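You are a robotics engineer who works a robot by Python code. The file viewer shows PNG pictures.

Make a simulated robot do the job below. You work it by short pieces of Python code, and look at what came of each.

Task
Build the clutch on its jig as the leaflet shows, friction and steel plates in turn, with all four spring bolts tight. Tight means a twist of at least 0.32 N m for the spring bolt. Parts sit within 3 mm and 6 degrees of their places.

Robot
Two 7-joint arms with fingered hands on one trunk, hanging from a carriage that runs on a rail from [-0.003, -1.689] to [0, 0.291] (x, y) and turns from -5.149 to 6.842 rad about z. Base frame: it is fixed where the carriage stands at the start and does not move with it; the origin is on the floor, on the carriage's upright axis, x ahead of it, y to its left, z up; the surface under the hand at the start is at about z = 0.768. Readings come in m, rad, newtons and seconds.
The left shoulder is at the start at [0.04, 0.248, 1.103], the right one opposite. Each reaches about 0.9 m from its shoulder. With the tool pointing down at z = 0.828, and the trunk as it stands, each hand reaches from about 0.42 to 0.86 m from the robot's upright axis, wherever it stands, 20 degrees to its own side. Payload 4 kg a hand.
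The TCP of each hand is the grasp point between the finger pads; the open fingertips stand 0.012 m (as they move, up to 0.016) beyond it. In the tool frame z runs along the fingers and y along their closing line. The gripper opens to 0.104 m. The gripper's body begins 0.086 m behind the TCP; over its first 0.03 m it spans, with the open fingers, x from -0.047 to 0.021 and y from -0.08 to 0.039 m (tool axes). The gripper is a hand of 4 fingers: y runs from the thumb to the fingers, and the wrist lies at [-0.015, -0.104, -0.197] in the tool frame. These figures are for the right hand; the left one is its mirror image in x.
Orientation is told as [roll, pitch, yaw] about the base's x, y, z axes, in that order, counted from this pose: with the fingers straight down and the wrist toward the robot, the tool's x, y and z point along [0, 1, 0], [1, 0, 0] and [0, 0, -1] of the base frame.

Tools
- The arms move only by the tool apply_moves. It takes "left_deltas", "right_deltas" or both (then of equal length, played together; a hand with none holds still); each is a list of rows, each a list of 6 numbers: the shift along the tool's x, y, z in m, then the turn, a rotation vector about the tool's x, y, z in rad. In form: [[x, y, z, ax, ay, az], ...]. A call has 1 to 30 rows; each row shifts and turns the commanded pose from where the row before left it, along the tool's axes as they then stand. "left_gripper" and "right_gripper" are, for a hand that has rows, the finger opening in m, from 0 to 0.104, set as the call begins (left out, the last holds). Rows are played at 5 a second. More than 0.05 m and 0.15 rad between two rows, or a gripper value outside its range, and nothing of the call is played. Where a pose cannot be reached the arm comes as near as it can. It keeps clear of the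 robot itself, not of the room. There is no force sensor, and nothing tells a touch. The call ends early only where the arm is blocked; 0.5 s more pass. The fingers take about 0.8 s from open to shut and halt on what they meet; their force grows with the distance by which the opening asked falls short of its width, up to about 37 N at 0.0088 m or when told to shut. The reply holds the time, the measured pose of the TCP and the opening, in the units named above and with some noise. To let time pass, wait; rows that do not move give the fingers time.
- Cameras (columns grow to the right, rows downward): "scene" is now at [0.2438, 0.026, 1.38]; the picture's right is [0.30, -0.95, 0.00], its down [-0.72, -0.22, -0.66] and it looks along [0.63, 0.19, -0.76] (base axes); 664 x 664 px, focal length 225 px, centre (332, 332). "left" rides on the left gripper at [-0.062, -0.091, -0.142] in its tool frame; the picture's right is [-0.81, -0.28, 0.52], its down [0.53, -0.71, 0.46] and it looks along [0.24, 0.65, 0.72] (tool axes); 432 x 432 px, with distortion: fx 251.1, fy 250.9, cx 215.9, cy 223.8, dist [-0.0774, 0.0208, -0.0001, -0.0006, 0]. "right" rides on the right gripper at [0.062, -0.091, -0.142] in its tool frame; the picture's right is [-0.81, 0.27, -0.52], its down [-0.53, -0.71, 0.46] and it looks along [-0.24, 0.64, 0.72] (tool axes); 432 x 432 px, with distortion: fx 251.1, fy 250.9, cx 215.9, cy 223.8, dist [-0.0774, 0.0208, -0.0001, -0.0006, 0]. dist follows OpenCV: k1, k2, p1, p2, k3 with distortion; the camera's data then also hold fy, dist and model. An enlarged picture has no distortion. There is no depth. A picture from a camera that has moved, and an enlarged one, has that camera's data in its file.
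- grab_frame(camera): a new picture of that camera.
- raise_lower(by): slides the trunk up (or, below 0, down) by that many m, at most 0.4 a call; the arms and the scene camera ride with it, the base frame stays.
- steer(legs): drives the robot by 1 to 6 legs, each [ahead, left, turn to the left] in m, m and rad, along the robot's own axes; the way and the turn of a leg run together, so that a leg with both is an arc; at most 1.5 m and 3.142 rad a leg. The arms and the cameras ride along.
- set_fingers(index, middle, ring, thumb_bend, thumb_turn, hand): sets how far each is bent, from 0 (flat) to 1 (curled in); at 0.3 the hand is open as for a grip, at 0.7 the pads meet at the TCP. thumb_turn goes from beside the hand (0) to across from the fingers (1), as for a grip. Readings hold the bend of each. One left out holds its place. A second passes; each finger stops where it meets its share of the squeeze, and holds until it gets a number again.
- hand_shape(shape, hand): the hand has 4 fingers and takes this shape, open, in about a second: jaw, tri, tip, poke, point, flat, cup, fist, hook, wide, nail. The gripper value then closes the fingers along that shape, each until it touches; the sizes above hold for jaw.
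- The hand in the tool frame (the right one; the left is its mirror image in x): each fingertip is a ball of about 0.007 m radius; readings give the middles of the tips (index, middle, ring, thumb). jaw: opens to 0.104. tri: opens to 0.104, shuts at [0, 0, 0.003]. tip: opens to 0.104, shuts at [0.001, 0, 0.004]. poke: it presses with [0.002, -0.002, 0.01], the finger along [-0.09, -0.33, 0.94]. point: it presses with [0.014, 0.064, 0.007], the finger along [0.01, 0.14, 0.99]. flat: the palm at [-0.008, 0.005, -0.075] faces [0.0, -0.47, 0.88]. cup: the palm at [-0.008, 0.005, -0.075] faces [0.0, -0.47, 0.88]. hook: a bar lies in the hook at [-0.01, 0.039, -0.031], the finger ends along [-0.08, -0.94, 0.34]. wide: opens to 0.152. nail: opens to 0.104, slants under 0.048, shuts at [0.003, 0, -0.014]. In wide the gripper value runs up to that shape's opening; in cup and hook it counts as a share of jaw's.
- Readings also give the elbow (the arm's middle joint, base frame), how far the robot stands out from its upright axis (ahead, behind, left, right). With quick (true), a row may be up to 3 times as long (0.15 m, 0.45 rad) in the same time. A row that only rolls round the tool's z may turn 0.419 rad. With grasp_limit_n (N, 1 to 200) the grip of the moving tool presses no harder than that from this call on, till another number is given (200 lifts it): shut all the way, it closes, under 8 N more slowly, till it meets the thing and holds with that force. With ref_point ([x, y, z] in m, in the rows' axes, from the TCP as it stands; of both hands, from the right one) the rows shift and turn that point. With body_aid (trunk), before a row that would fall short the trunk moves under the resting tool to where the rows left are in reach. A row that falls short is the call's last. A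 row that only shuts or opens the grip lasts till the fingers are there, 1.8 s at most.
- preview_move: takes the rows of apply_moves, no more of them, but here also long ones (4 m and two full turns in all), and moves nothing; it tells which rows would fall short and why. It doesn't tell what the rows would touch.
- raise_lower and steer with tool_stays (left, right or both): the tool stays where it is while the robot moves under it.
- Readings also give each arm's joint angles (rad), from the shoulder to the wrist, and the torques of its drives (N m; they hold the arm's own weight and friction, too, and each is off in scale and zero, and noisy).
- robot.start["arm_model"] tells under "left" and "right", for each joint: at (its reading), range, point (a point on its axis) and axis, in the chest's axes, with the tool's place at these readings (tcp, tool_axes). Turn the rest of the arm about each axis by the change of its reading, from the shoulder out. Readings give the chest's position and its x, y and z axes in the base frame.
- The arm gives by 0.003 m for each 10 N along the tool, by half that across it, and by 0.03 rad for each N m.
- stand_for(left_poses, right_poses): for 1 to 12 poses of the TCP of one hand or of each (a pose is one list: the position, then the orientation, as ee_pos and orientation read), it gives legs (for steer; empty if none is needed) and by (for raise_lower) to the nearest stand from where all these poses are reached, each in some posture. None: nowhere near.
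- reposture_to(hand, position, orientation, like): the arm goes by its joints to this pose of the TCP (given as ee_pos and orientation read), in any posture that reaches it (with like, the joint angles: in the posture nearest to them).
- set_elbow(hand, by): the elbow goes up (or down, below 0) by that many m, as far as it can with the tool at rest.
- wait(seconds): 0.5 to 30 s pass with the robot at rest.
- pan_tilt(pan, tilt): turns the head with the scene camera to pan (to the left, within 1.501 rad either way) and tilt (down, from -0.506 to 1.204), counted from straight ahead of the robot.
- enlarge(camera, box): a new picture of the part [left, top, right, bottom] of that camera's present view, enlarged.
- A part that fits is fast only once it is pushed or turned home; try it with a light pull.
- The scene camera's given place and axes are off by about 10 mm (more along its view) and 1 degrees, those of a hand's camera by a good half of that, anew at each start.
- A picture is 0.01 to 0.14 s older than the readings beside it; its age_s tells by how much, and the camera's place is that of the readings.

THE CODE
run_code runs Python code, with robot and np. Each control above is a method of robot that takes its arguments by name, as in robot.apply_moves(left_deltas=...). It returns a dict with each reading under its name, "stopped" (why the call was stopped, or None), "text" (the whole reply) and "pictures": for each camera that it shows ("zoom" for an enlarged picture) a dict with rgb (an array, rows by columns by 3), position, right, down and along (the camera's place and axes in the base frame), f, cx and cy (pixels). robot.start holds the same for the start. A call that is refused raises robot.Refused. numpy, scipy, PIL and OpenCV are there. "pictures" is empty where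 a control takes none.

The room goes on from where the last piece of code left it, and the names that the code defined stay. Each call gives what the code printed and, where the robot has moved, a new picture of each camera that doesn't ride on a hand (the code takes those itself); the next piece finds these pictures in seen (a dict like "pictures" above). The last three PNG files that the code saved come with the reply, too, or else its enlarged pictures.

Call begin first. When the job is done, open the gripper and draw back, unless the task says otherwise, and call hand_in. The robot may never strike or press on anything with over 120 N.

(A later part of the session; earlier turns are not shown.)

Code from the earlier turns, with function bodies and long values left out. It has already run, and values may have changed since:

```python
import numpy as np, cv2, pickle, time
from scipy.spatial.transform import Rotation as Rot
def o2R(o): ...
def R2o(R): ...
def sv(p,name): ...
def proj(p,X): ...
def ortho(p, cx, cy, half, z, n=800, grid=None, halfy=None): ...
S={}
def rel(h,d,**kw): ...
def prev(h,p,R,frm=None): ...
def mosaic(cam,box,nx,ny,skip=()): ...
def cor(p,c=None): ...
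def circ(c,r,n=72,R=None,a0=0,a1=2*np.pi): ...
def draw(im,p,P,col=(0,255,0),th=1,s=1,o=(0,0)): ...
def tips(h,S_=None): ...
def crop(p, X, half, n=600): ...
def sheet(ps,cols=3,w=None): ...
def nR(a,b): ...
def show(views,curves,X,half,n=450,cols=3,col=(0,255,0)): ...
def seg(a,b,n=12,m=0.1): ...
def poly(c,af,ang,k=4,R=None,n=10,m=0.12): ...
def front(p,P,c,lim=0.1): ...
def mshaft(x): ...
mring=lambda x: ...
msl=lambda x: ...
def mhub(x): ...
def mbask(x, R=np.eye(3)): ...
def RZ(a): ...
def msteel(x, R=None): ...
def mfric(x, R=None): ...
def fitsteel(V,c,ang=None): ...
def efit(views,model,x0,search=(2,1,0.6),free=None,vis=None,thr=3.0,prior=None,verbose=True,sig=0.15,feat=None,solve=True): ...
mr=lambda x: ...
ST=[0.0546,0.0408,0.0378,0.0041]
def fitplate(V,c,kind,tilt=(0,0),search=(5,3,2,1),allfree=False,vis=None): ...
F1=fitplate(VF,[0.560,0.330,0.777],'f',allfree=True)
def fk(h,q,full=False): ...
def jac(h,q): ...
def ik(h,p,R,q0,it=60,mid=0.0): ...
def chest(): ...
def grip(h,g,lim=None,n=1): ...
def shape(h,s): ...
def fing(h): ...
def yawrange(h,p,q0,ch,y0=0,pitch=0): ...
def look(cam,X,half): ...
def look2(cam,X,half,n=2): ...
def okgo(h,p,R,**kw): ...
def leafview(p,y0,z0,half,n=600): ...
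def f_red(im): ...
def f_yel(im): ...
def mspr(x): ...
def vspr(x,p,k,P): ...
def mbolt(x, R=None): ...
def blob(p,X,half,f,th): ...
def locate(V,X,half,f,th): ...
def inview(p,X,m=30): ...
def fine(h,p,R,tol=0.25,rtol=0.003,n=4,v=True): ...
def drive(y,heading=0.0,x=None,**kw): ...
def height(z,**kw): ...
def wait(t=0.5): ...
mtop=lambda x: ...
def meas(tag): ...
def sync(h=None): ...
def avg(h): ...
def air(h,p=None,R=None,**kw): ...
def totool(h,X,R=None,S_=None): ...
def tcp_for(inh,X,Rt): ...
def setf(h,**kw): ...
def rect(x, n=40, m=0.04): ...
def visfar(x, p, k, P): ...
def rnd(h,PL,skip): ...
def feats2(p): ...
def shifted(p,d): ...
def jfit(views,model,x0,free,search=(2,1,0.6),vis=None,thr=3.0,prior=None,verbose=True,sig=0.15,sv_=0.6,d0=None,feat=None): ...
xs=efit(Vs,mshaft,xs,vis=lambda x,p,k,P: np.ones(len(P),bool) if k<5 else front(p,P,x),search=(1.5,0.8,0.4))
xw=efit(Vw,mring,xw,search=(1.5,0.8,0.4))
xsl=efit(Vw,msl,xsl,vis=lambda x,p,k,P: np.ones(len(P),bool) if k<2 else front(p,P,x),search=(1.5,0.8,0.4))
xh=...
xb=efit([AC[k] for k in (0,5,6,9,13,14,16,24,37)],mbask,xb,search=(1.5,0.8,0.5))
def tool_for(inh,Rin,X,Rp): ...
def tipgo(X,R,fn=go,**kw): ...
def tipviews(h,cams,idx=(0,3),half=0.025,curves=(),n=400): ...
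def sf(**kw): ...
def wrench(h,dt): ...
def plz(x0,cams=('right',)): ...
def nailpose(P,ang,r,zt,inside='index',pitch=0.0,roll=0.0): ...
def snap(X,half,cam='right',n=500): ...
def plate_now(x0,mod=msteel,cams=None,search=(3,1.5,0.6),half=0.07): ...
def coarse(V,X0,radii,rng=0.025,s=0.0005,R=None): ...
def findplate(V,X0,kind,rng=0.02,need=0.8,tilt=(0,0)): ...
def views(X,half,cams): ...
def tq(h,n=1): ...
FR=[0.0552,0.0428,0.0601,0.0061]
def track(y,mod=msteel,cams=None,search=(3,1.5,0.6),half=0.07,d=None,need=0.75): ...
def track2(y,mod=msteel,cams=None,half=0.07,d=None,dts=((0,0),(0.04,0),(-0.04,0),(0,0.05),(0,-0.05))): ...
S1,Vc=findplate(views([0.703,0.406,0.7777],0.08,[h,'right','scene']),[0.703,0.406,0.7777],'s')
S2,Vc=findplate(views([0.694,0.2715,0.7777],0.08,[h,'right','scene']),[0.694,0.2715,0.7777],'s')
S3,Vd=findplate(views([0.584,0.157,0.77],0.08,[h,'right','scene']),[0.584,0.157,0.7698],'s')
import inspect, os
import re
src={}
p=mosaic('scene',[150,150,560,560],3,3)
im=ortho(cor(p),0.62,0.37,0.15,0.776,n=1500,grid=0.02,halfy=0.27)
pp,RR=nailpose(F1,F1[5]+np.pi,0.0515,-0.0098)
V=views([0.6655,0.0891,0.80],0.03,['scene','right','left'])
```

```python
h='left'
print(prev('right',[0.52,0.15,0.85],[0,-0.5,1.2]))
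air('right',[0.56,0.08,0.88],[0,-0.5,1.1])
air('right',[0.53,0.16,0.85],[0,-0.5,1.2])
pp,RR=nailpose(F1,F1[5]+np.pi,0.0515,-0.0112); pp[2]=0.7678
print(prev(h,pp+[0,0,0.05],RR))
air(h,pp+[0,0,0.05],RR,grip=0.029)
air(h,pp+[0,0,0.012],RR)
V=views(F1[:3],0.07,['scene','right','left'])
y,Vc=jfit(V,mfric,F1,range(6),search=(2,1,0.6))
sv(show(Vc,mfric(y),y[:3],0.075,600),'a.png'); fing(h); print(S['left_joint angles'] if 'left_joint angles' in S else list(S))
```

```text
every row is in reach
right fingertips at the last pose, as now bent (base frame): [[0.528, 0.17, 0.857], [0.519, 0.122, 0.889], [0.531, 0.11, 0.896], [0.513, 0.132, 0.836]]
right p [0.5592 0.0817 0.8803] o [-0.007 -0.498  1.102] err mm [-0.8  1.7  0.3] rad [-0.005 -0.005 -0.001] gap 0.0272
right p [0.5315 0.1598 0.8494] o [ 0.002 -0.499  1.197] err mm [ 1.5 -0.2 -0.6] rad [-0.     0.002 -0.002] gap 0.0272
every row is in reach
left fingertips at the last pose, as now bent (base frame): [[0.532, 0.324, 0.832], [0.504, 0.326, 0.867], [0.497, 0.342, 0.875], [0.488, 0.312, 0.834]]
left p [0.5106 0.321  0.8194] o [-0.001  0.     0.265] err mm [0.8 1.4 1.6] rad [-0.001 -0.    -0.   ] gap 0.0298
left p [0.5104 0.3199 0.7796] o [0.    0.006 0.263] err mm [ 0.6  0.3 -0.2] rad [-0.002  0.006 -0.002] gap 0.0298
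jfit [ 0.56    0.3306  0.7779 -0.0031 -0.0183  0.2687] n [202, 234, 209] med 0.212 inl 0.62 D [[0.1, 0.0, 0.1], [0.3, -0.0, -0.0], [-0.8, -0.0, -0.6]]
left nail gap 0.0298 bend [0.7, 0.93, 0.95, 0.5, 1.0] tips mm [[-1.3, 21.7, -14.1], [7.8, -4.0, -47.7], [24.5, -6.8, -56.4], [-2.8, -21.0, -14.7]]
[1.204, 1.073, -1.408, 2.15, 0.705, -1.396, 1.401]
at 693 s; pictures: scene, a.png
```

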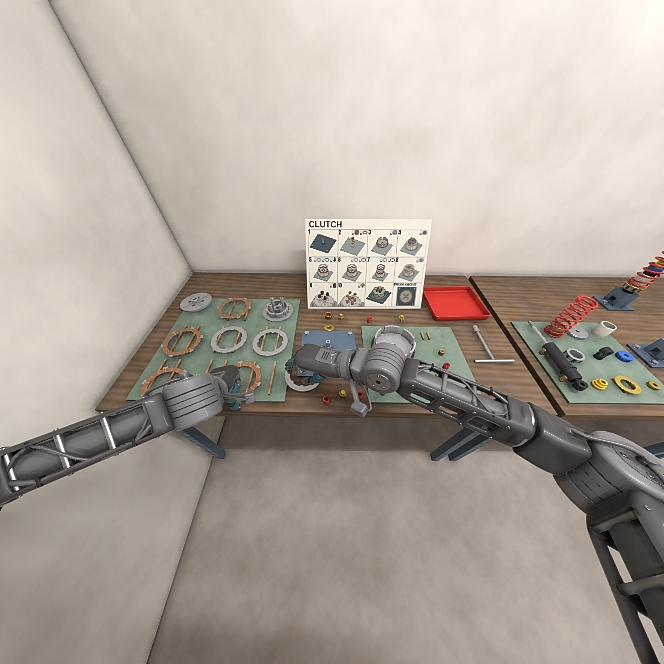

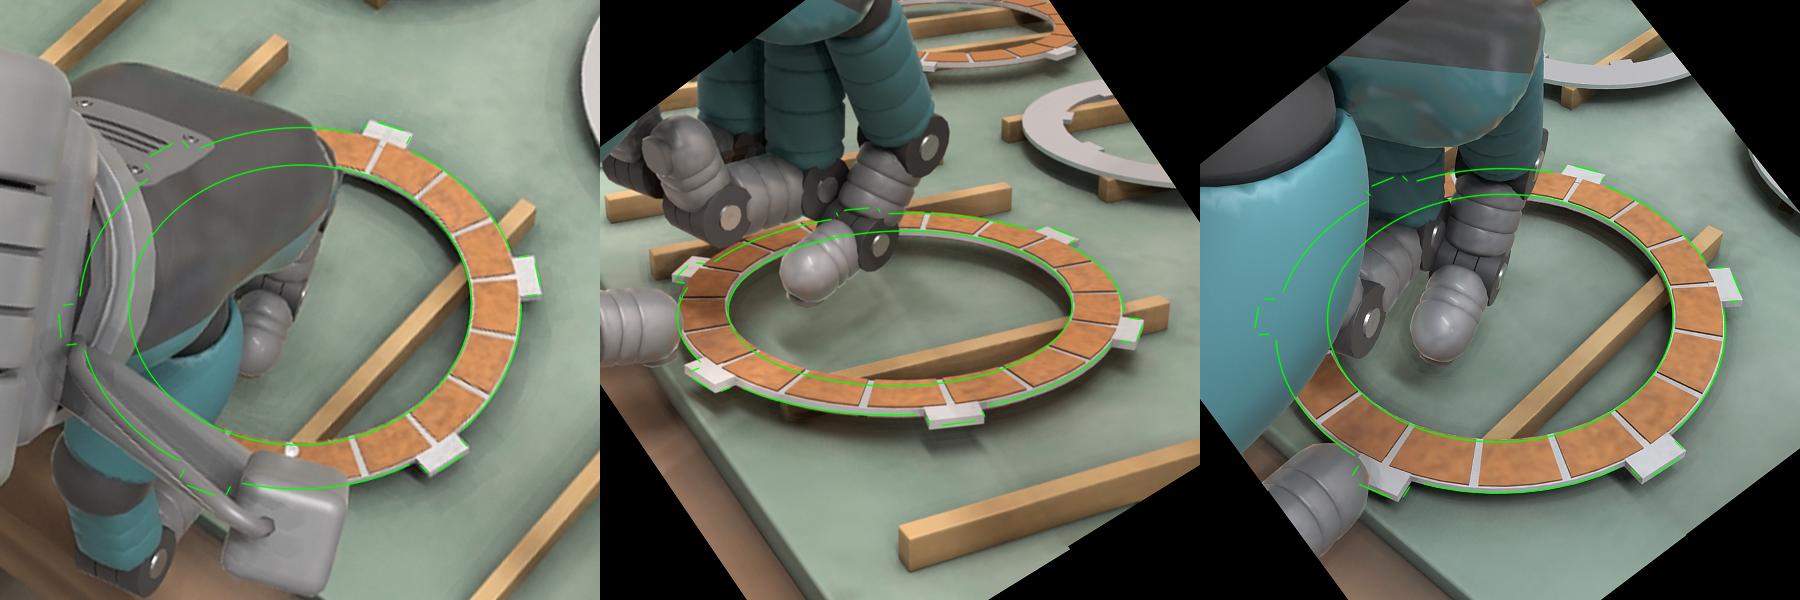

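```python
code='''
def mfric2(x): # cx cy ztop a b ang ro ri rt hw th
    R=nR(x[3],x[4])@RZ(x[5]); th=np.array([0,0,-x[10]])
    C=[circ([0,0,0],x[7],120),circ(th,x[7],120)]
    for k in range(6):
        a=k*np.pi/3; d=x[9]/x[6]; u=np.array([np.cos(a),np.sin(a),0]); w=np.array([-np.sin(a),np.cos(a),0])
        arc=circ([0,0,0],x[6],12,a0=a+d+.06,a1=a+np.pi/3-d-.06); e=seg(u*x[8]-w*x[9],u*x[8]+w*x[9],6,.2)
        sd=[seg(u*x[8]+s*w*x[9],u*x[6]+s*w*x[9],4,.25) for s in(-1,1)]
        C+=[arc,arc+th,e,e+th,sd[0],sd[0]+th,sd[1],sd[1]+th]
    return [P@R.T+np.array(x[:3]) for P in C]
def vfric2(x,p,k,P):
    # silhouette edges only: the top edge where the side face is turned away, else the bottom edge
    R=nR(x[3],x[4])@RZ(x[5]); Q=(P-np.array(x[:3]))@R; v=(p['position']-P)@R; v/=np.linalg.norm(v,axis=1,keepdims=True)
    n=Q*[1,1,0]; n/=np.linalg.norm(n,axis=1,keepdims=True)
    if k<2: n=-n
    else:
        j=(k-2)%8; a=(k-2)//8*np.pi/3
        if j>=4: n=np.array([-np.sin(a),np.cos(a),0])*(-1 if j<6 else 1)+0*n
    fr=(n*v).sum(1)>0
    return fr if k%2 else ~fr
'''
open('lib15.py','w').write(code); exec(code)
y=np.array([*F1[:2],0.779,0,0,F1[5],*FR,0.003])
y,Vc=jfit(V,mfric2,y,range(11),search=(1.5,1,0.6),vis=vfric2)
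def showv(V,mod,vis,x,X,half,n=600,cols=3):
    out=[]
    for p_ in V:
        q=crop(p_,X,half,n)
        for k,P in enumerate(mod(x)):
            m=vis(x,q,k,P) if vis else np.ones(len(P),bool)
            for i in range(len(P)-1):
                if m[i] and m[i+1]: draw(q['rgb'],q,P[i:i+2])
        out.append(q)
    return sheet(out,cols)
sv(showv(Vc,mfric2,vfric2,y,y[:3],0.068,660),'a.png'); print(y.round(5))
```

```text
jfit [ 0.5598  0.3305  0.7792 -0.0036 -0.0005  0.2638  0.0549  0.043   0.06    0.006   0.0022] n [197, 266, 201] med 0.061 inl 0.88 D [[0.1, 0.0, 0.1], [0.2, -0.0, 0.2], [-0.7, -0.1, -0.5]]
[ 0.5598  0.3305  0.7792 -0.0036 -0.0005  0.2638  0.0549  0.043   0.06    0.006   0.0022]
at 693 s; pictures: a.png
```

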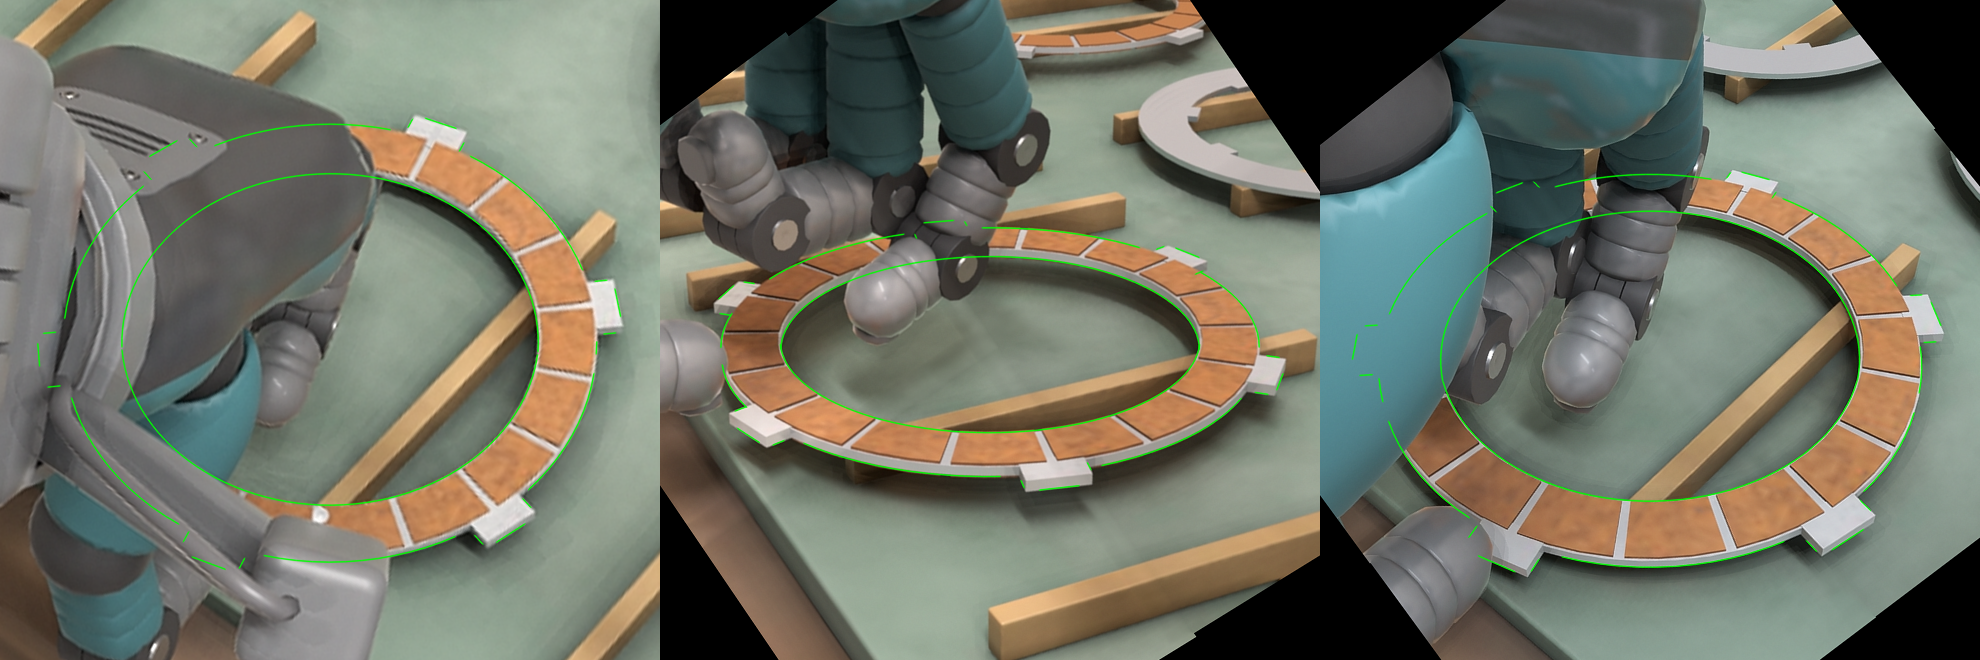

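```python
FR2=[0.055,0.043,0.060,0.006,0.0023]
F1=np.array([*y[:6],*FR2])
pp,RR=nailpose(F1,F1[5]+np.pi,0.0515,-0.011); pp[2]=0.7680
okgo(h,pp,RR,step=0.006)
grip(h,0,12); wait(); fing(h)
rel(h,[0,0,0.016],step=0.008); wait(); fing(h)
def trackf(y,cams=('scene','right','left'),d=(0,0,0),dts=((0,0),(0.05,0),(-0.05,0),(0,0.06),(0,-0.06),(0,0.12),(0,-0.12)),pivot=None,V=None):
    y=y.copy(); y[:3]+=d
    if V is None: V=views(y[:3],0.07,cams)
    best=None
    for dt in dts:
        z=y.copy(); z[3:5]+=dt
        if pivot is not None: z[:3]=pivot+nR(*dt)@(z[:3]-pivot)
        z=efit(V,mfric2,z,search=(3,1.5,0.8),free=range(6),vis=vfric2,verbose=False)
        if best is None or efit.score>best[0]: best=(efit.score,z)
        if efit.inl>0.8: break
    return jfit(V,mfric2,best[1],range(6),search=(1.2,0.6),vis=vfric2)
y,Vc=trackf(F1,d=(0,0,0.016),pivot=tips(h)[[0,3]].mean(0)-[0,0,0.003])
sv(showv(Vc,mfric2,vfric2,y,y[:3],0.075,600),'a.png'); print(totool(h,y[:3]))
```

```text
left p [0.5095 0.32   0.7677] o [0.    0.006 0.263] err mm [-0.8 -0.2 -0.3] rad [-0.002  0.006 -0.001] gap 0.0298
left nail gap 0.0099 bend [0.74, 0.96, 0.98, 0.5, 1.0] tips mm [[-4.5, 11.1, -13.8], [7.7, -4.4, -52.7], [25.6, -6.2, -59.6], [-3.0, -15.9, -15.2]]
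left p [0.5102 0.3195 0.784 ] o [0.    0.006 0.263] err mm [-0.1 -0.7  0. ] rad [-0.002  0.006 -0.001] gap 0.0093
left nail gap 0.0083 bend [0.74, 0.99, 1.0, 0.5, 1.0] tips mm [[-4.5, 11.1, -13.8], [8.1, -2.6, -56.3], [24.9, -4.9, -63.4], [-3.0, -15.9, -15.2]]
jfit [0.5591 0.3327 0.794  0.1154 0.0286 0.3085] n [195, 204, 176] med 0.104 inl 0.80 D [[-0.0, 0.1, 0.0], [0.3, 0.2, -0.1], [-0.1, -0.8, -0.1]]
(array([-0.0001,  0.0504, -0.0104]), None)
at 698 s; pictures: scene, a.png
```

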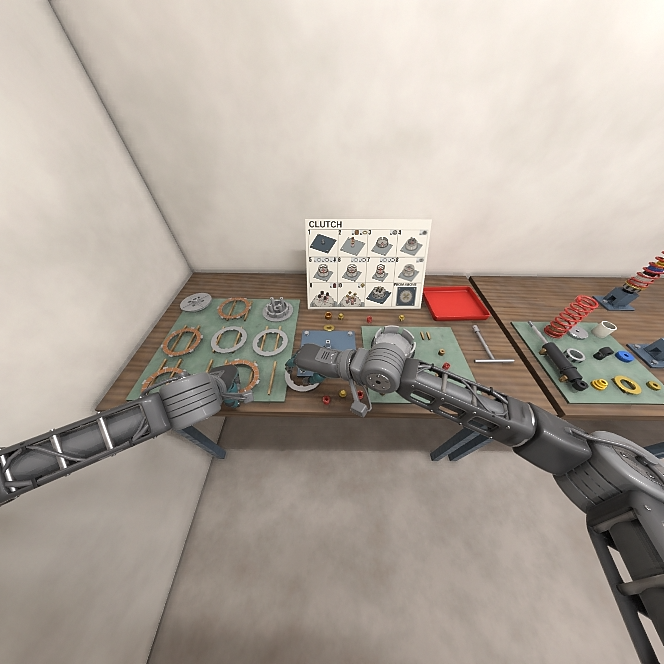

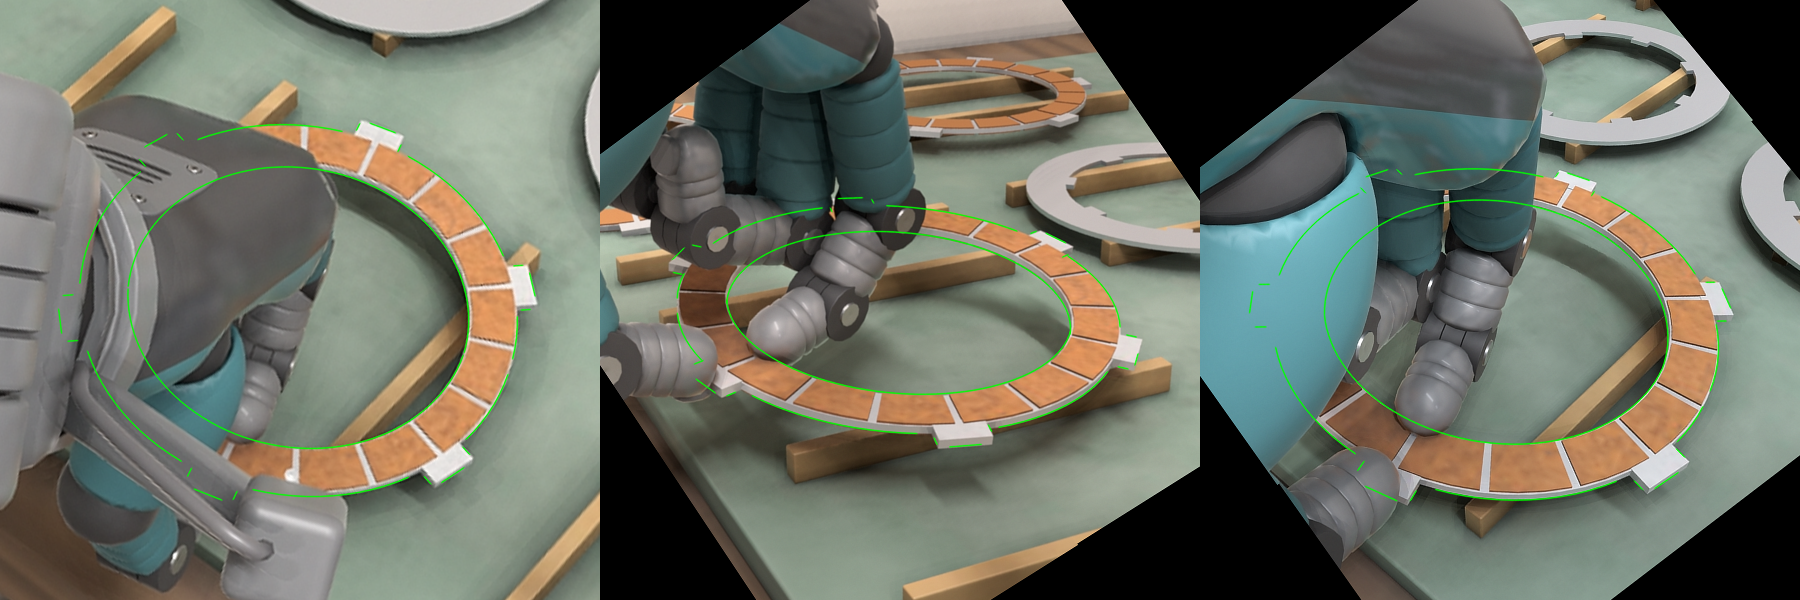

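```python
def PR(y): return nR(y[3],y[4])@RZ(y[5])
inh,Rin=totool(h,y[:3],PR(y))
rel(h,[0,0,0.006])
pt,Rt=tool_for(inh,Rin,[0.568,0.274,0.79],RZ(0.0)); print(pt,R2o(Rt))
okgo(h,pt,Rt,step=0.015,rstep=0.06)
y2=np.array([0.568,0.274,0.79,0,0,0,*FR2]); y2,Vc=trackf(y2)
sv(showv(Vc,mfric2,vfric2,y2,y2[:3],0.075,600),'a.png'); print(totool(h,y2[:3]))
```

```text
left p [0.5104 0.3203 0.7893] o [0.    0.006 0.264] err mm [ 0.1  0.1 -0.7] rad [-0.002  0.006  0.   ] gap 0.0084
[0.5175 0.2752 0.7801] [-0.1189  0.0083 -0.0463]
left p [0.5165 0.2751 0.7803] o [-0.117  0.007 -0.041] err mm [-1.  -0.1  0.2] rad [ 0.002 -0.001  0.005] gap 0.0083
jfit [ 0.5679  0.2733  0.7916 -0.0029 -0.0691 -0.028 ] n [130, 181, 110] med 0.239 inl 0.58 D [[-0.0, 0.0, -0.0], [-0.2, 0.2, 0.1], [0.3, -0.3, 0.0]]
(array([-0.0011,  0.0513, -0.0116]), None)
at 700 s; pictures: scene, a.png
```

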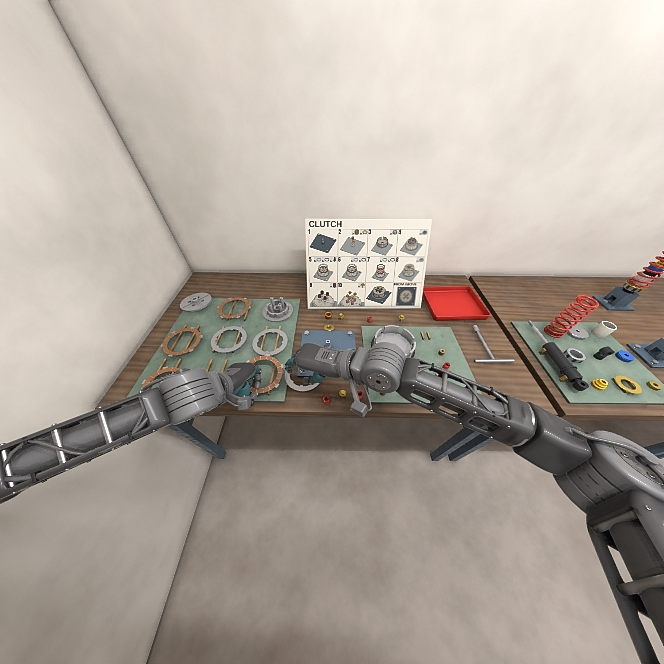

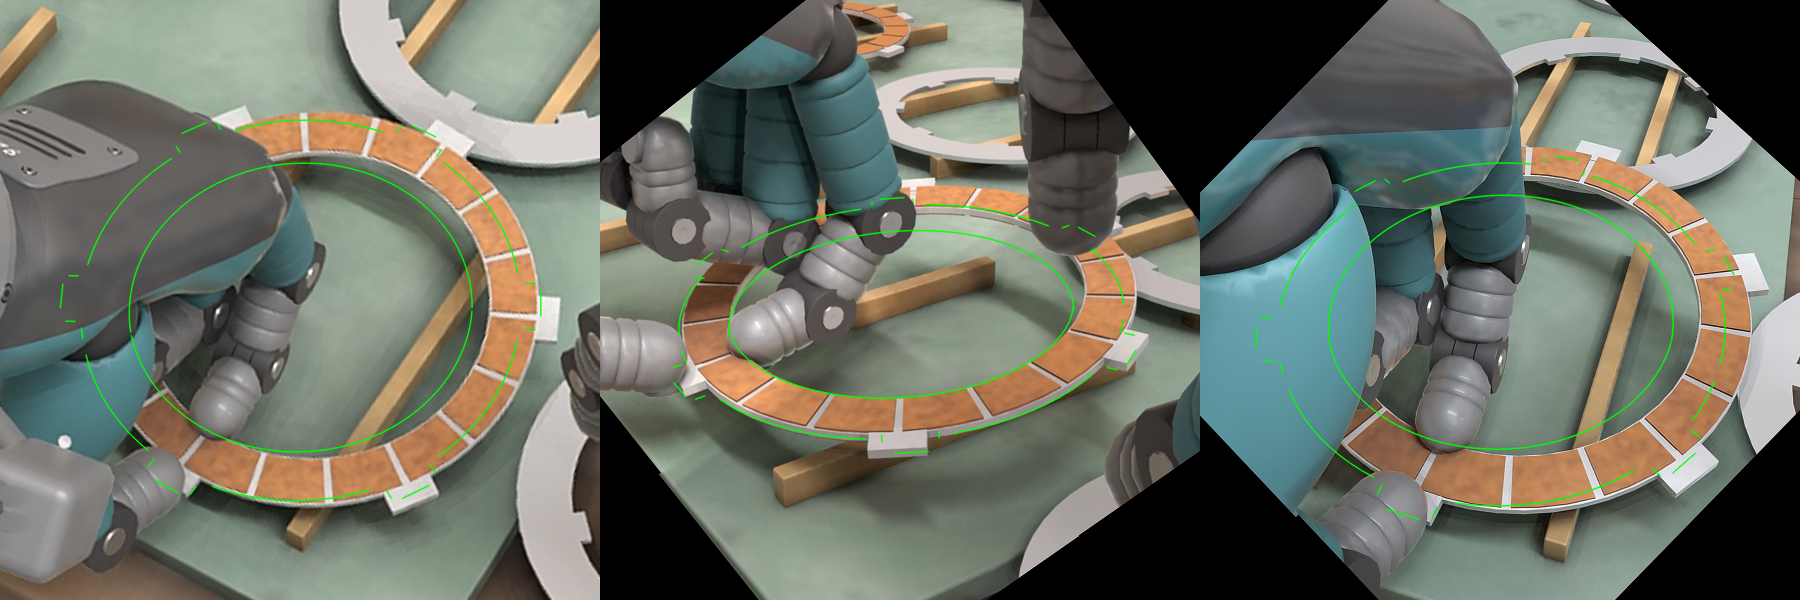

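```python
code='''
def PR(y): return nR(y[3],y[4])@RZ(y[5])
def R2ab(R):
    z=R[:,2]; ax=np.cross([0,0,1],z); s=np.linalg.norm(ax); v=ax/max(s,1e-12)*np.arctan2(s,z[2]); M=nR(v[0],v[1]).T@R
    return [v[0],v[1],np.arctan2(M[1,0],M[0,0])]
def gradmaps(V,X,half=0.095,n=380):
    o=[]
    for p in V:
        q=crop(p,X,half,n); val=cv2.erode((q['rgb'].max(2)>0).astype(np.uint8),np.ones((7,7),np.uint8))
        im=cv2.GaussianBlur(q['rgb'].astype(np.float32),(0,0),0.8); gx=cv2.Sobel(im,-1,1,0)/8; gy=cv2.Sobel(im,-1,0,1)/8
        a=(gx**2-gy**2).sum(2); b=(2*gx*gy).sum(2); w=val/(np.hypot(a,b)+60)
        o.append((q,cv2.GaussianBlur((a*w).astype(np.float32),(0,0),1.6),cv2.GaussianBlur((b*w).astype(np.float32),(0,0),1.6)))
    return o
def ringscore(G,Cs,Rs,radii,dz=0,m=48):
    a=np.arange(m)*2*np.pi/m; P=np.vstack([np.c_[r*np.cos(a),r*np.sin(a),0*a+dz] for r in radii]); T=np.vstack([np.c_[-np.sin(a),np.cos(a),0*a]]*len(radii))
    W=np.einsum('kij,nj->kni',Rs,P)+Cs[:,None]; TW=np.einsum('kij,nj->kni',Rs,T); sc=0
    for q,A,B in G:
        uv=proj(q,W); t=proj(q,W+TW*1e-4)-uv; th=2*np.arctan2(t[...,0],-t[...,1]); n=A.shape[0]
        i=np.clip(np.round(uv[...,1]).astype(int),0,n-1); j=np.clip(np.round(uv[...,0]).astype(int),0,n-1)
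        sc=sc+(A[i,j]*np.cos(th)+B[i,j]*np.sin(th)).clip(0).mean(1)
    return sc
def msteel2(x): return msteel(x)
def ptrack(y,pivot=None,cams=('scene','right','left'),V=None,rng=0.27,zr=0.09,tr=0.0,need=0.72,top=4,verbose=True):
    y=np.array(y,float); fr=len(y)==11; mod,vis=(mfric2,vfric2) if fr else (msteel,None)
    if V is None: V=views(y[:3],0.075,cams)
    G=gradmaps(V,y[:3]); pivot=y[:3] if pivot is None else np.array(pivot)
    g=np.arange(-rng,rng+1e-6,0.03) if rng else [0]; gz=np.arange(-zr,zr+1e-6,0.03) if zr else [0]
    rv=np.array([[a,b,c] for a in g for b in g for c in gz],float); Rr=Rot.from_rotvec(rv).as_matrix()
    Cs=pivot+Rr@(y[:3]-pivot); Rs=Rr@PR(y)
    if tr:
        t=np.arange(-tr,tr+1e-6,0.0015); D=np.array([[a,b,c] for a in t for b in t for c in t])
        Cs=(Cs[:,None]+D[None]).reshape(-1,3); Rs=np.repeat(Rs,len(D),0)
    sc=np.concatenate([ringscore(G,Cs[i:i+3000],Rs[i:i+3000],y[6:8],-0.001) for i in range(0,len(Cs),3000)]); best=None; used=[]
    for k in np.argsort(-sc)[:400]:
        if any(np.linalg.norm(Cs[k]-Cs[u])+0.05*np.linalg.norm(Rs[k][:,2]-Rs[u][:,2])<0.004 for u in used): continue
        used.append(k); z=y.copy(); z[:3]=Cs[k]; z[3:6]=R2ab(Rs[k]); z[5]=y[5]+(z[5]-y[5]+np.pi)%(2*np.pi)-np.pi
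        z=efit(V,mod,z,search=(2.5,1.2),free=range(5),vis=vis,verbose=False); bb=None
        for da in np.arange(-.14,.141,0.02):
            w=z.copy(); w[5]+=da; efit(V,mod,w,search=(1.0,),free=[5],vis=vis,verbose=False,solve=False)
            if bb is None or efit.score>bb[0]: bb=(efit.score,w)
        z=efit(V,mod,bb[1],search=(0.8,),free=range(6),vis=vis,verbose=False)
        if best is None or efit.score>best[0]: best=(efit.score,z)
        if efit.inl>0.72 or len(used)>=top: break
    z,Vc=jfit(V,mod,best[1],range(6),search=(1.0,0.6),vis=vis,verbose=verbose); ptrack.V=Vc
    ptrack.im=showv(Vc,mod,vis,z,z[:3],0.075,560)
    if jfit.inl<need: sv(ptrack.im,'bad.png'); raise RuntimeError('poor fit')
    return z
def pinchpt(h): return tips(h)[[0,3]].mean(0)+0.0035*o2R(S[h+'_orientation'])[:,2]
def showv(V,mod,vis,x,X,half,n=600,cols=3):
    out=[]
    for p_ in V:
        q=crop(p_,X,half,n)
        for k,P in enumerate(mod(x)):
            m=vis(x,q,k,P) if vis else np.ones(len(P),bool)
            for i in range(len(P)-1):
                if m[i] and m[i+1]: draw(q['rgb'],q,P[i:i+2])
        out.append(q)
    return sheet(out,cols)
'''
open('lib16.py','w').write(code); exec(code)
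import time; t0_=time.time()
y2=ptrack(np.array([0.568,0.274,0.79,0,0,0,*FR2]),pinchpt(h)); print(time.time()-t0_)
sv(ptrack.im,'a.png'); print(totool(h,y2[:3])); fing(h)
```

```text
jfit [ 0.5668  0.2681  0.7966  0.0118 -0.1265 -0.106 ] n [214, 239, 194] med 0.108 inl 0.80 D [[-0.2, -0.0, -0.1], [0.1, 0.1, -0.0], [0.7, 0.1, 0.4]]
11.600961923599243
(array([-0.0068,  0.0505, -0.0159]), None)
left nail gap 0.0083 bend [0.74, 1.0, 1.0, 0.5, 1.0] tips mm [[-4.7, 9.8, -12.8], [7.4, -1.9, -58.3], [24.7, -4.1, -65.7], [-2.5, -14.1, -13.9]]
at 700 s; pictures: a.png
```

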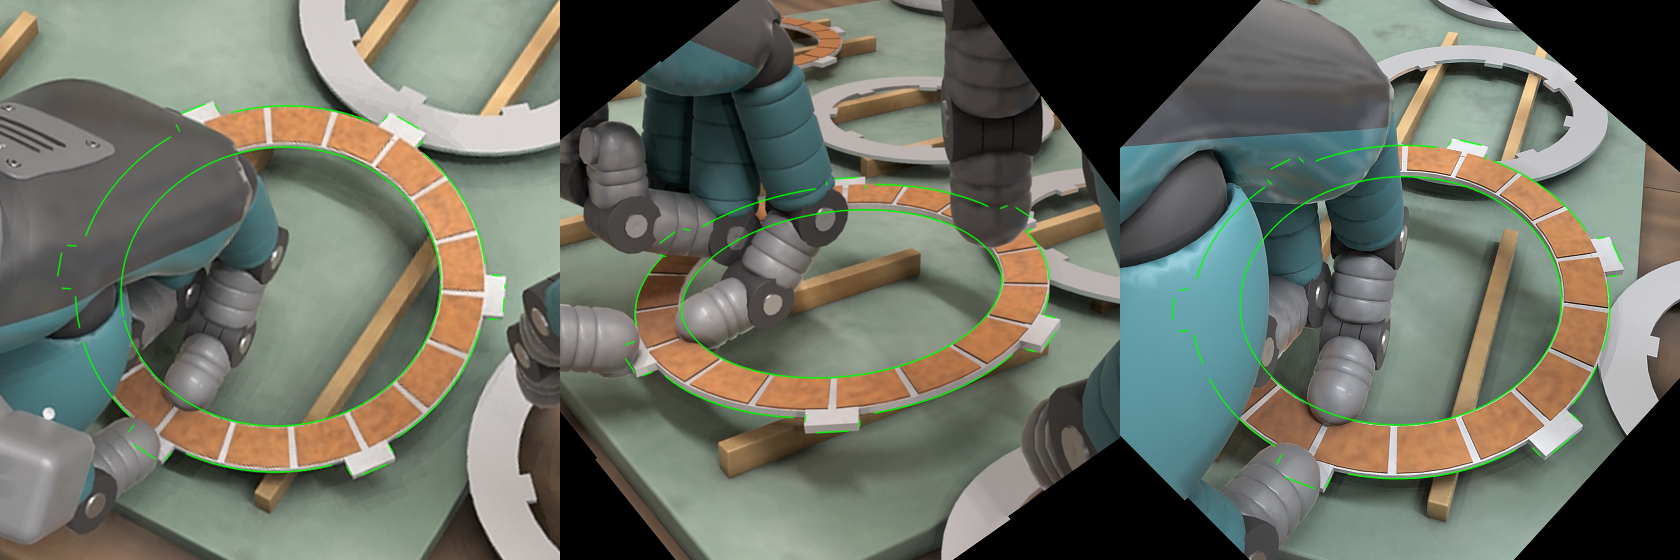

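```python
wait(1.5); fing(h)
y2=ptrack(y2,pinchpt(h),rng=0.09,zr=0.06)
inh,Rin=totool(h,y2[:3],PR(y2))
pt,Rt=tool_for(inh,Rin,[0.568,0.274,0.783],RZ(0.0)); print(pt,R2o(Rt))
okgo(h,pt,Rt,step=0.015,rstep=0.06)
y3=ptrack(np.array([0.568,0.274,0.783,0,0,0,*FR2]),pinchpt(h),rng=0.09,zr=0.06); fing(h)
sv(ptrack.im,'a.png')
```

```text
left nail gap 0.0084 bend [0.74, 1.0, 1.0, 0.5, 1.0] tips mm [[-3.0, 9.7, -13.0], [8.4, -2.2, -58.7], [24.7, -4.1, -65.7], [-2.5, -14.1, -13.9]]
jfit [ 0.567   0.2696  0.7968  0.0321 -0.1279 -0.0714] n [212, 231, 168] med 0.128 inl 0.74 D [[-0.1, 0.0, -0.0], [0.4, 0.1, 0.0], [0.0, -0.1, 0.1]]
[0.5154 0.2754 0.7729] [-0.1574  0.1335  0.0288]
left p [0.5151 0.2751 0.7731] o [-0.156  0.134  0.032] err mm [-0.3 -0.3  0.2] rad [0.001 0.001 0.003] gap 0.0084
jfit [ 0.5659  0.2739  0.7835 -0.002  -0.0025  0.0037] n [209, 247, 193] med 0.082 inl 0.87 D [[-0.2, 0.1, -0.0], [-0.0, 0.0, -0.1], [0.8, -0.3, 0.3]]
left nail gap 0.0084 bend [0.74, 1.0, 1.0, 0.5, 1.0] tips mm [[-3.0, 9.7, -13.0], [8.4, -2.2, -58.7], [24.7, -4.1, -65.7], [-2.5, -14.1, -13.9]]
at 702 s; pictures: scene, a.png
```

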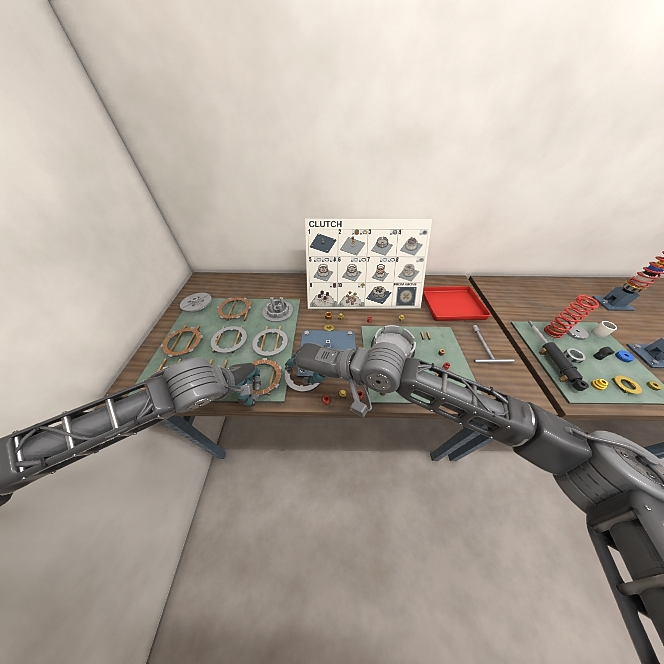

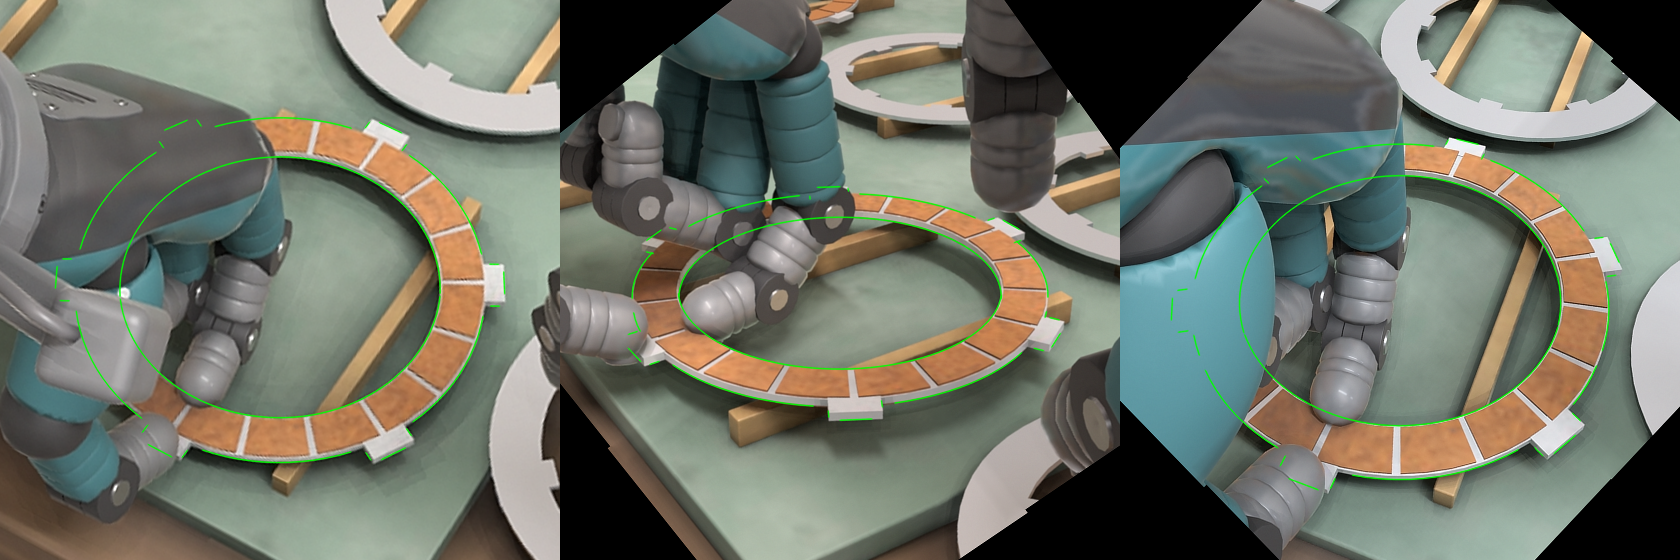

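```python
rel(h,[0,0,-0.002])
y3=ptrack(y3-np.r_[0,0,0.002,np.zeros(8)],pinchpt(h),rng=0.03,zr=0.03)
grip(h,0.032,200); wait(); fing(h)
y4=ptrack(np.array([*y3[:2],0.779,0,0,y3[5],*FR2]),None,rng=0,zr=0,tr=0.006)
sv(ptrack.im,'a.png')
```

```text
left p [0.5151 0.2744 0.771 ] o [-0.158  0.133  0.03 ] err mm [-0.3 -1.   0.1] rad [-0.001 -0.001  0.001] gap 0.0084
jfit [ 0.5671  0.2741  0.7809 -0.0003 -0.0028  0.0022] n [209, 251, 197] med 0.076 inl 0.88 D [[-0.1, 0.1, -0.0], [0.4, 0.1, -0.2], [-0.1, -0.6, 0.2]]
left nail gap 0.0317 bend [0.69, 0.93, 0.95, 0.5, 1.0] tips mm [[-1.3, 23.8, -12.8], [8.7, -4.2, -47.1], [25.1, -7.1, -55.5], [-2.1, -24.5, -14.8]]
jfit [ 0.5658  0.274   0.779   0.0001  0.0006 -0.0065] n [210, 249, 200] med 0.070 inl 0.89 D [[-0.0, 0.1, 0.0], [0.5, 0.3, -0.2], [-0.4, -0.8, 0.1]]
at 705 s; pictures: scene, a.png
```

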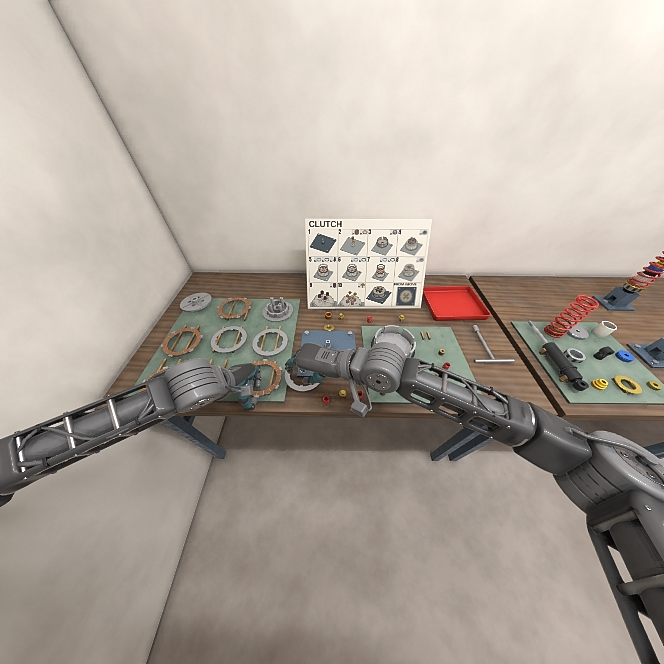

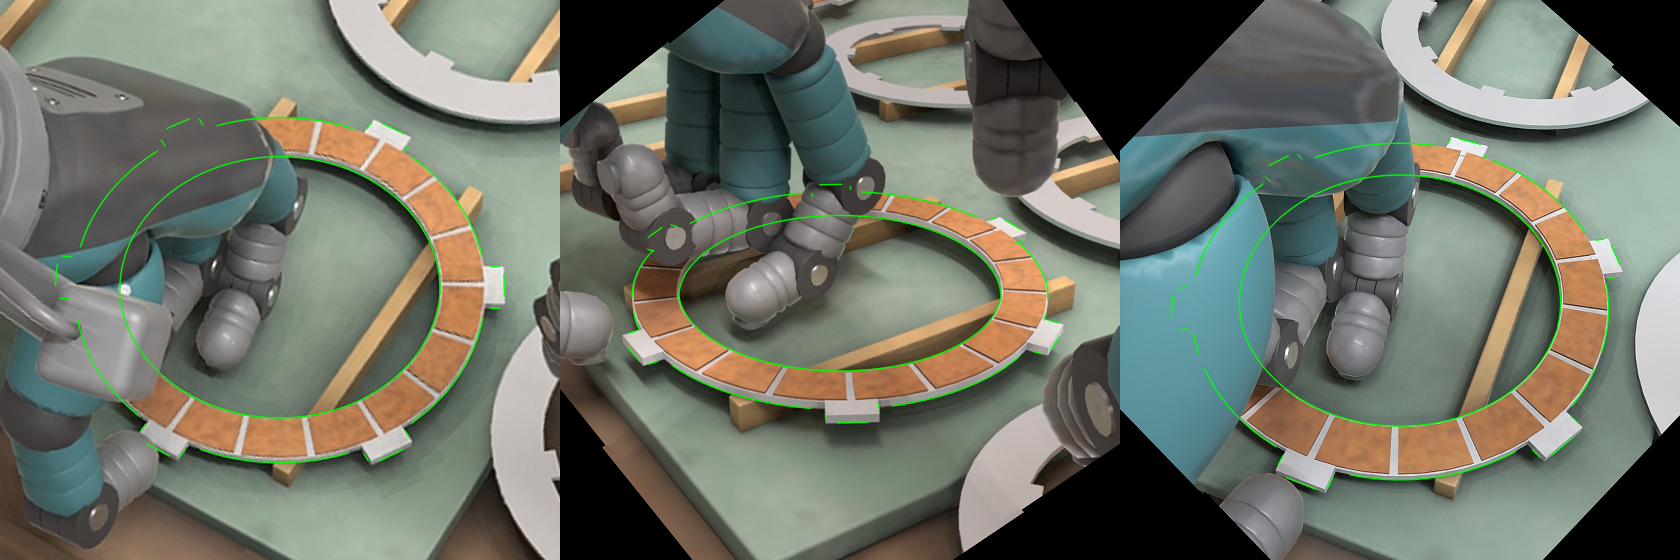

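```python
F1=y4.copy()
rel(h,[0,0,0.02],step=0.01); air(h,[0.52,0.275,0.83],[0,0,0])
air('right',[0.54,0.0,0.86],[0,-0.5,1.2])
def npose(P,ang,r,zt,**kw):
    p_,R_=nailpose(P,ang,r,zt,**kw); return p_+R_[:,0]*(0.0025 if h=='left' else -0.0025),R_
pp,RR=npose(S3,S3[5]+3*np.pi/4,0.0462,-0.0098); print(pp,R2o(RR))
air(h,pp+[0,0,0.06],RR,grip=0.029)
air(h,pp+[0,0,0.012],RR)
y=ptrack(S3,None,rng=0,zr=0,tr=0.003); sv(ptrack.im,'a.png'); fing(h); print(S['left_joint angles'])
```

```text
left p [0.5141 0.2739 0.7903] o [-0.158  0.133  0.03 ] err mm [-1.3 -1.5 -0.6] rad [-0.001 -0.001  0.001] gap 0.0317
left p [0.5204 0.2745 0.8303] o [0.002 0.004 0.003] err mm [ 0.4 -0.5  0.3] rad [0.002 0.004 0.003] gap 0.0317
right p [ 0.5404 -0.0011  0.8596] o [ 0.002 -0.499  1.197] err mm [ 0.4 -1.1 -0.4] rad [-0.     0.002 -0.002] gap 0.0272
[0.5394 0.1657 0.7599] [ 0.      0.     -0.0817]
left p [0.5388 0.166  0.8197] o [ 0.004 -0.003 -0.08 ] err mm [-0.6  0.3 -0.2] rad [ 0.004 -0.003  0.002] gap 0.0289
left p [0.5401 0.1647 0.771 ] o [ 0.004 -0.003 -0.08 ] err mm [ 0.7 -1.  -0.9] rad [ 0.004 -0.003  0.002] gap 0.0289
jfit [0.5838 0.1565 0.7701 0.0004 0.0012 0.7041] n [186, 266, 204] med 0.078 inl 0.92 D [[-0.0, -0.1, -0.0], [0.1, 0.4, -0.0], [-0.1, -0.1, 0.1]]
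left nail gap 0.0289 bend [0.7, 0.93, 0.95, 0.5, 1.0] tips mm [[-2.1, 22.3, -14.7], [8.7, -4.2, -47.1], [25.1, -7.1, -55.5], [-1.6, -22.1, -15.8]]
[1.243, 0.689, -1.464, 1.95, 0.688, -1.33, 1.243]
at 711 s; pictures: scene, a.png
```

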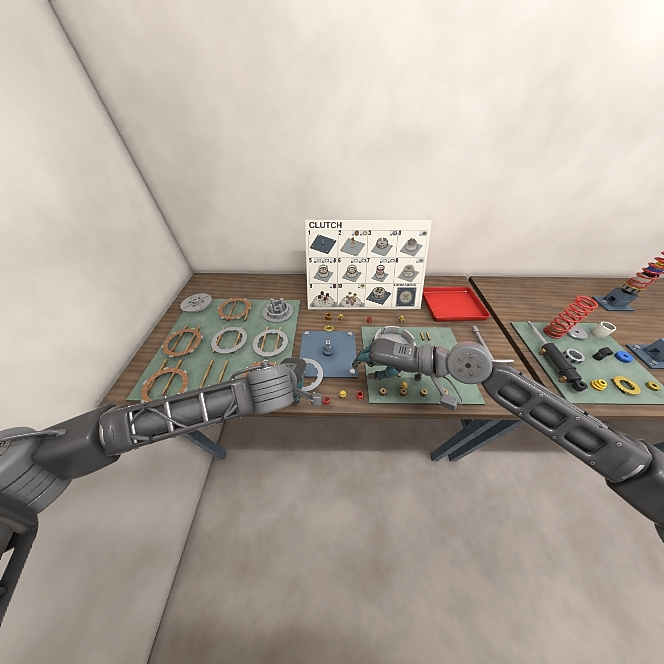

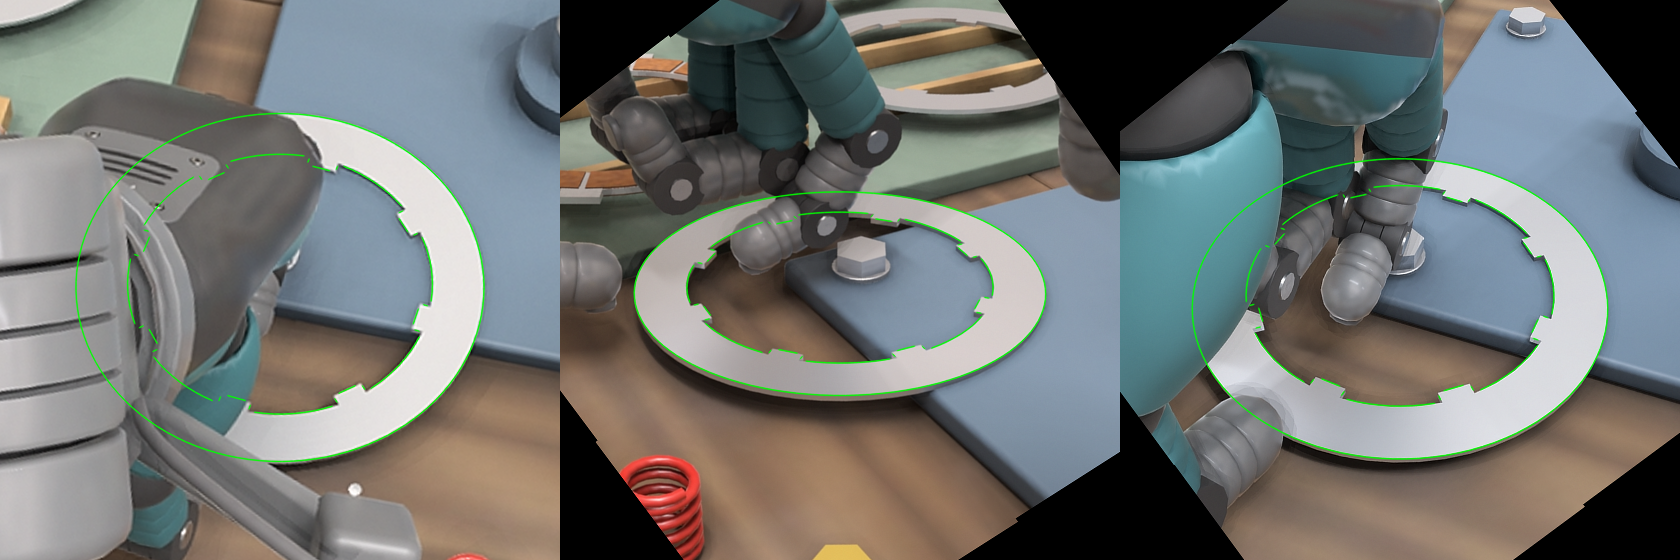

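```python
S3=y.copy()
pp,RR=nailpose(S3,S3[5]+3*np.pi/4,0.0462,-0.0098); pp[2]=0.7598; print(pp)
okgo(h,pp,RR,step=0.006)
grip(h,0,13); wait(1.0); fing(h)
rel(h,[0,0,0.024],step=0.008); wait(2.0); fing(h)
y=ptrack(S3+np.r_[0,0,0.024,np.zeros(7)],pinchpt(h)); sv(ptrack.im,'a.png'); print(totool(h,y[:3]))
```

```text
[0.539  0.1632 0.7598]
left p [0.5393 0.1637 0.7592] o [ 0.004 -0.003 -0.08 ] err mm [ 0.3  0.5 -0.6] rad [ 0.004 -0.003  0.001] gap 0.0289
left nail gap 0.0091 bend [0.74, 0.96, 0.98, 0.5, 1.0] tips mm [[-4.1, 11.1, -13.4], [8.8, -3.7, -51.3], [25.0, -6.0, -60.2], [-3.3, -14.9, -14.1]]
left p [0.539  0.1627 0.7832] o [ 0.004 -0.001 -0.08 ] err mm [-0.  -0.5 -0.6] rad [ 0.004 -0.001  0.001] gap 0.0082
left nail gap 0.0081 bend [0.74, 0.97, 0.98, 0.5, 1.0] tips mm [[-3.5, 11.2, -13.2], [9.3, -3.8, -53.3], [25.0, -5.7, -60.0], [-1.4, -14.1, -14.5]]
jfit [0.5842 0.1575 0.7863 0.1766 0.1007 0.7264] n [190, 247, 184] med 0.074 inl 0.87 D [[-0.1, 0.0, -0.1], [0.1, 0.1, -0.3], [0.3, -0.2, 0.5]]
(array([-0.0012,  0.0454, -0.003 ]), None)
at 718 s; pictures: scene, a.png
```

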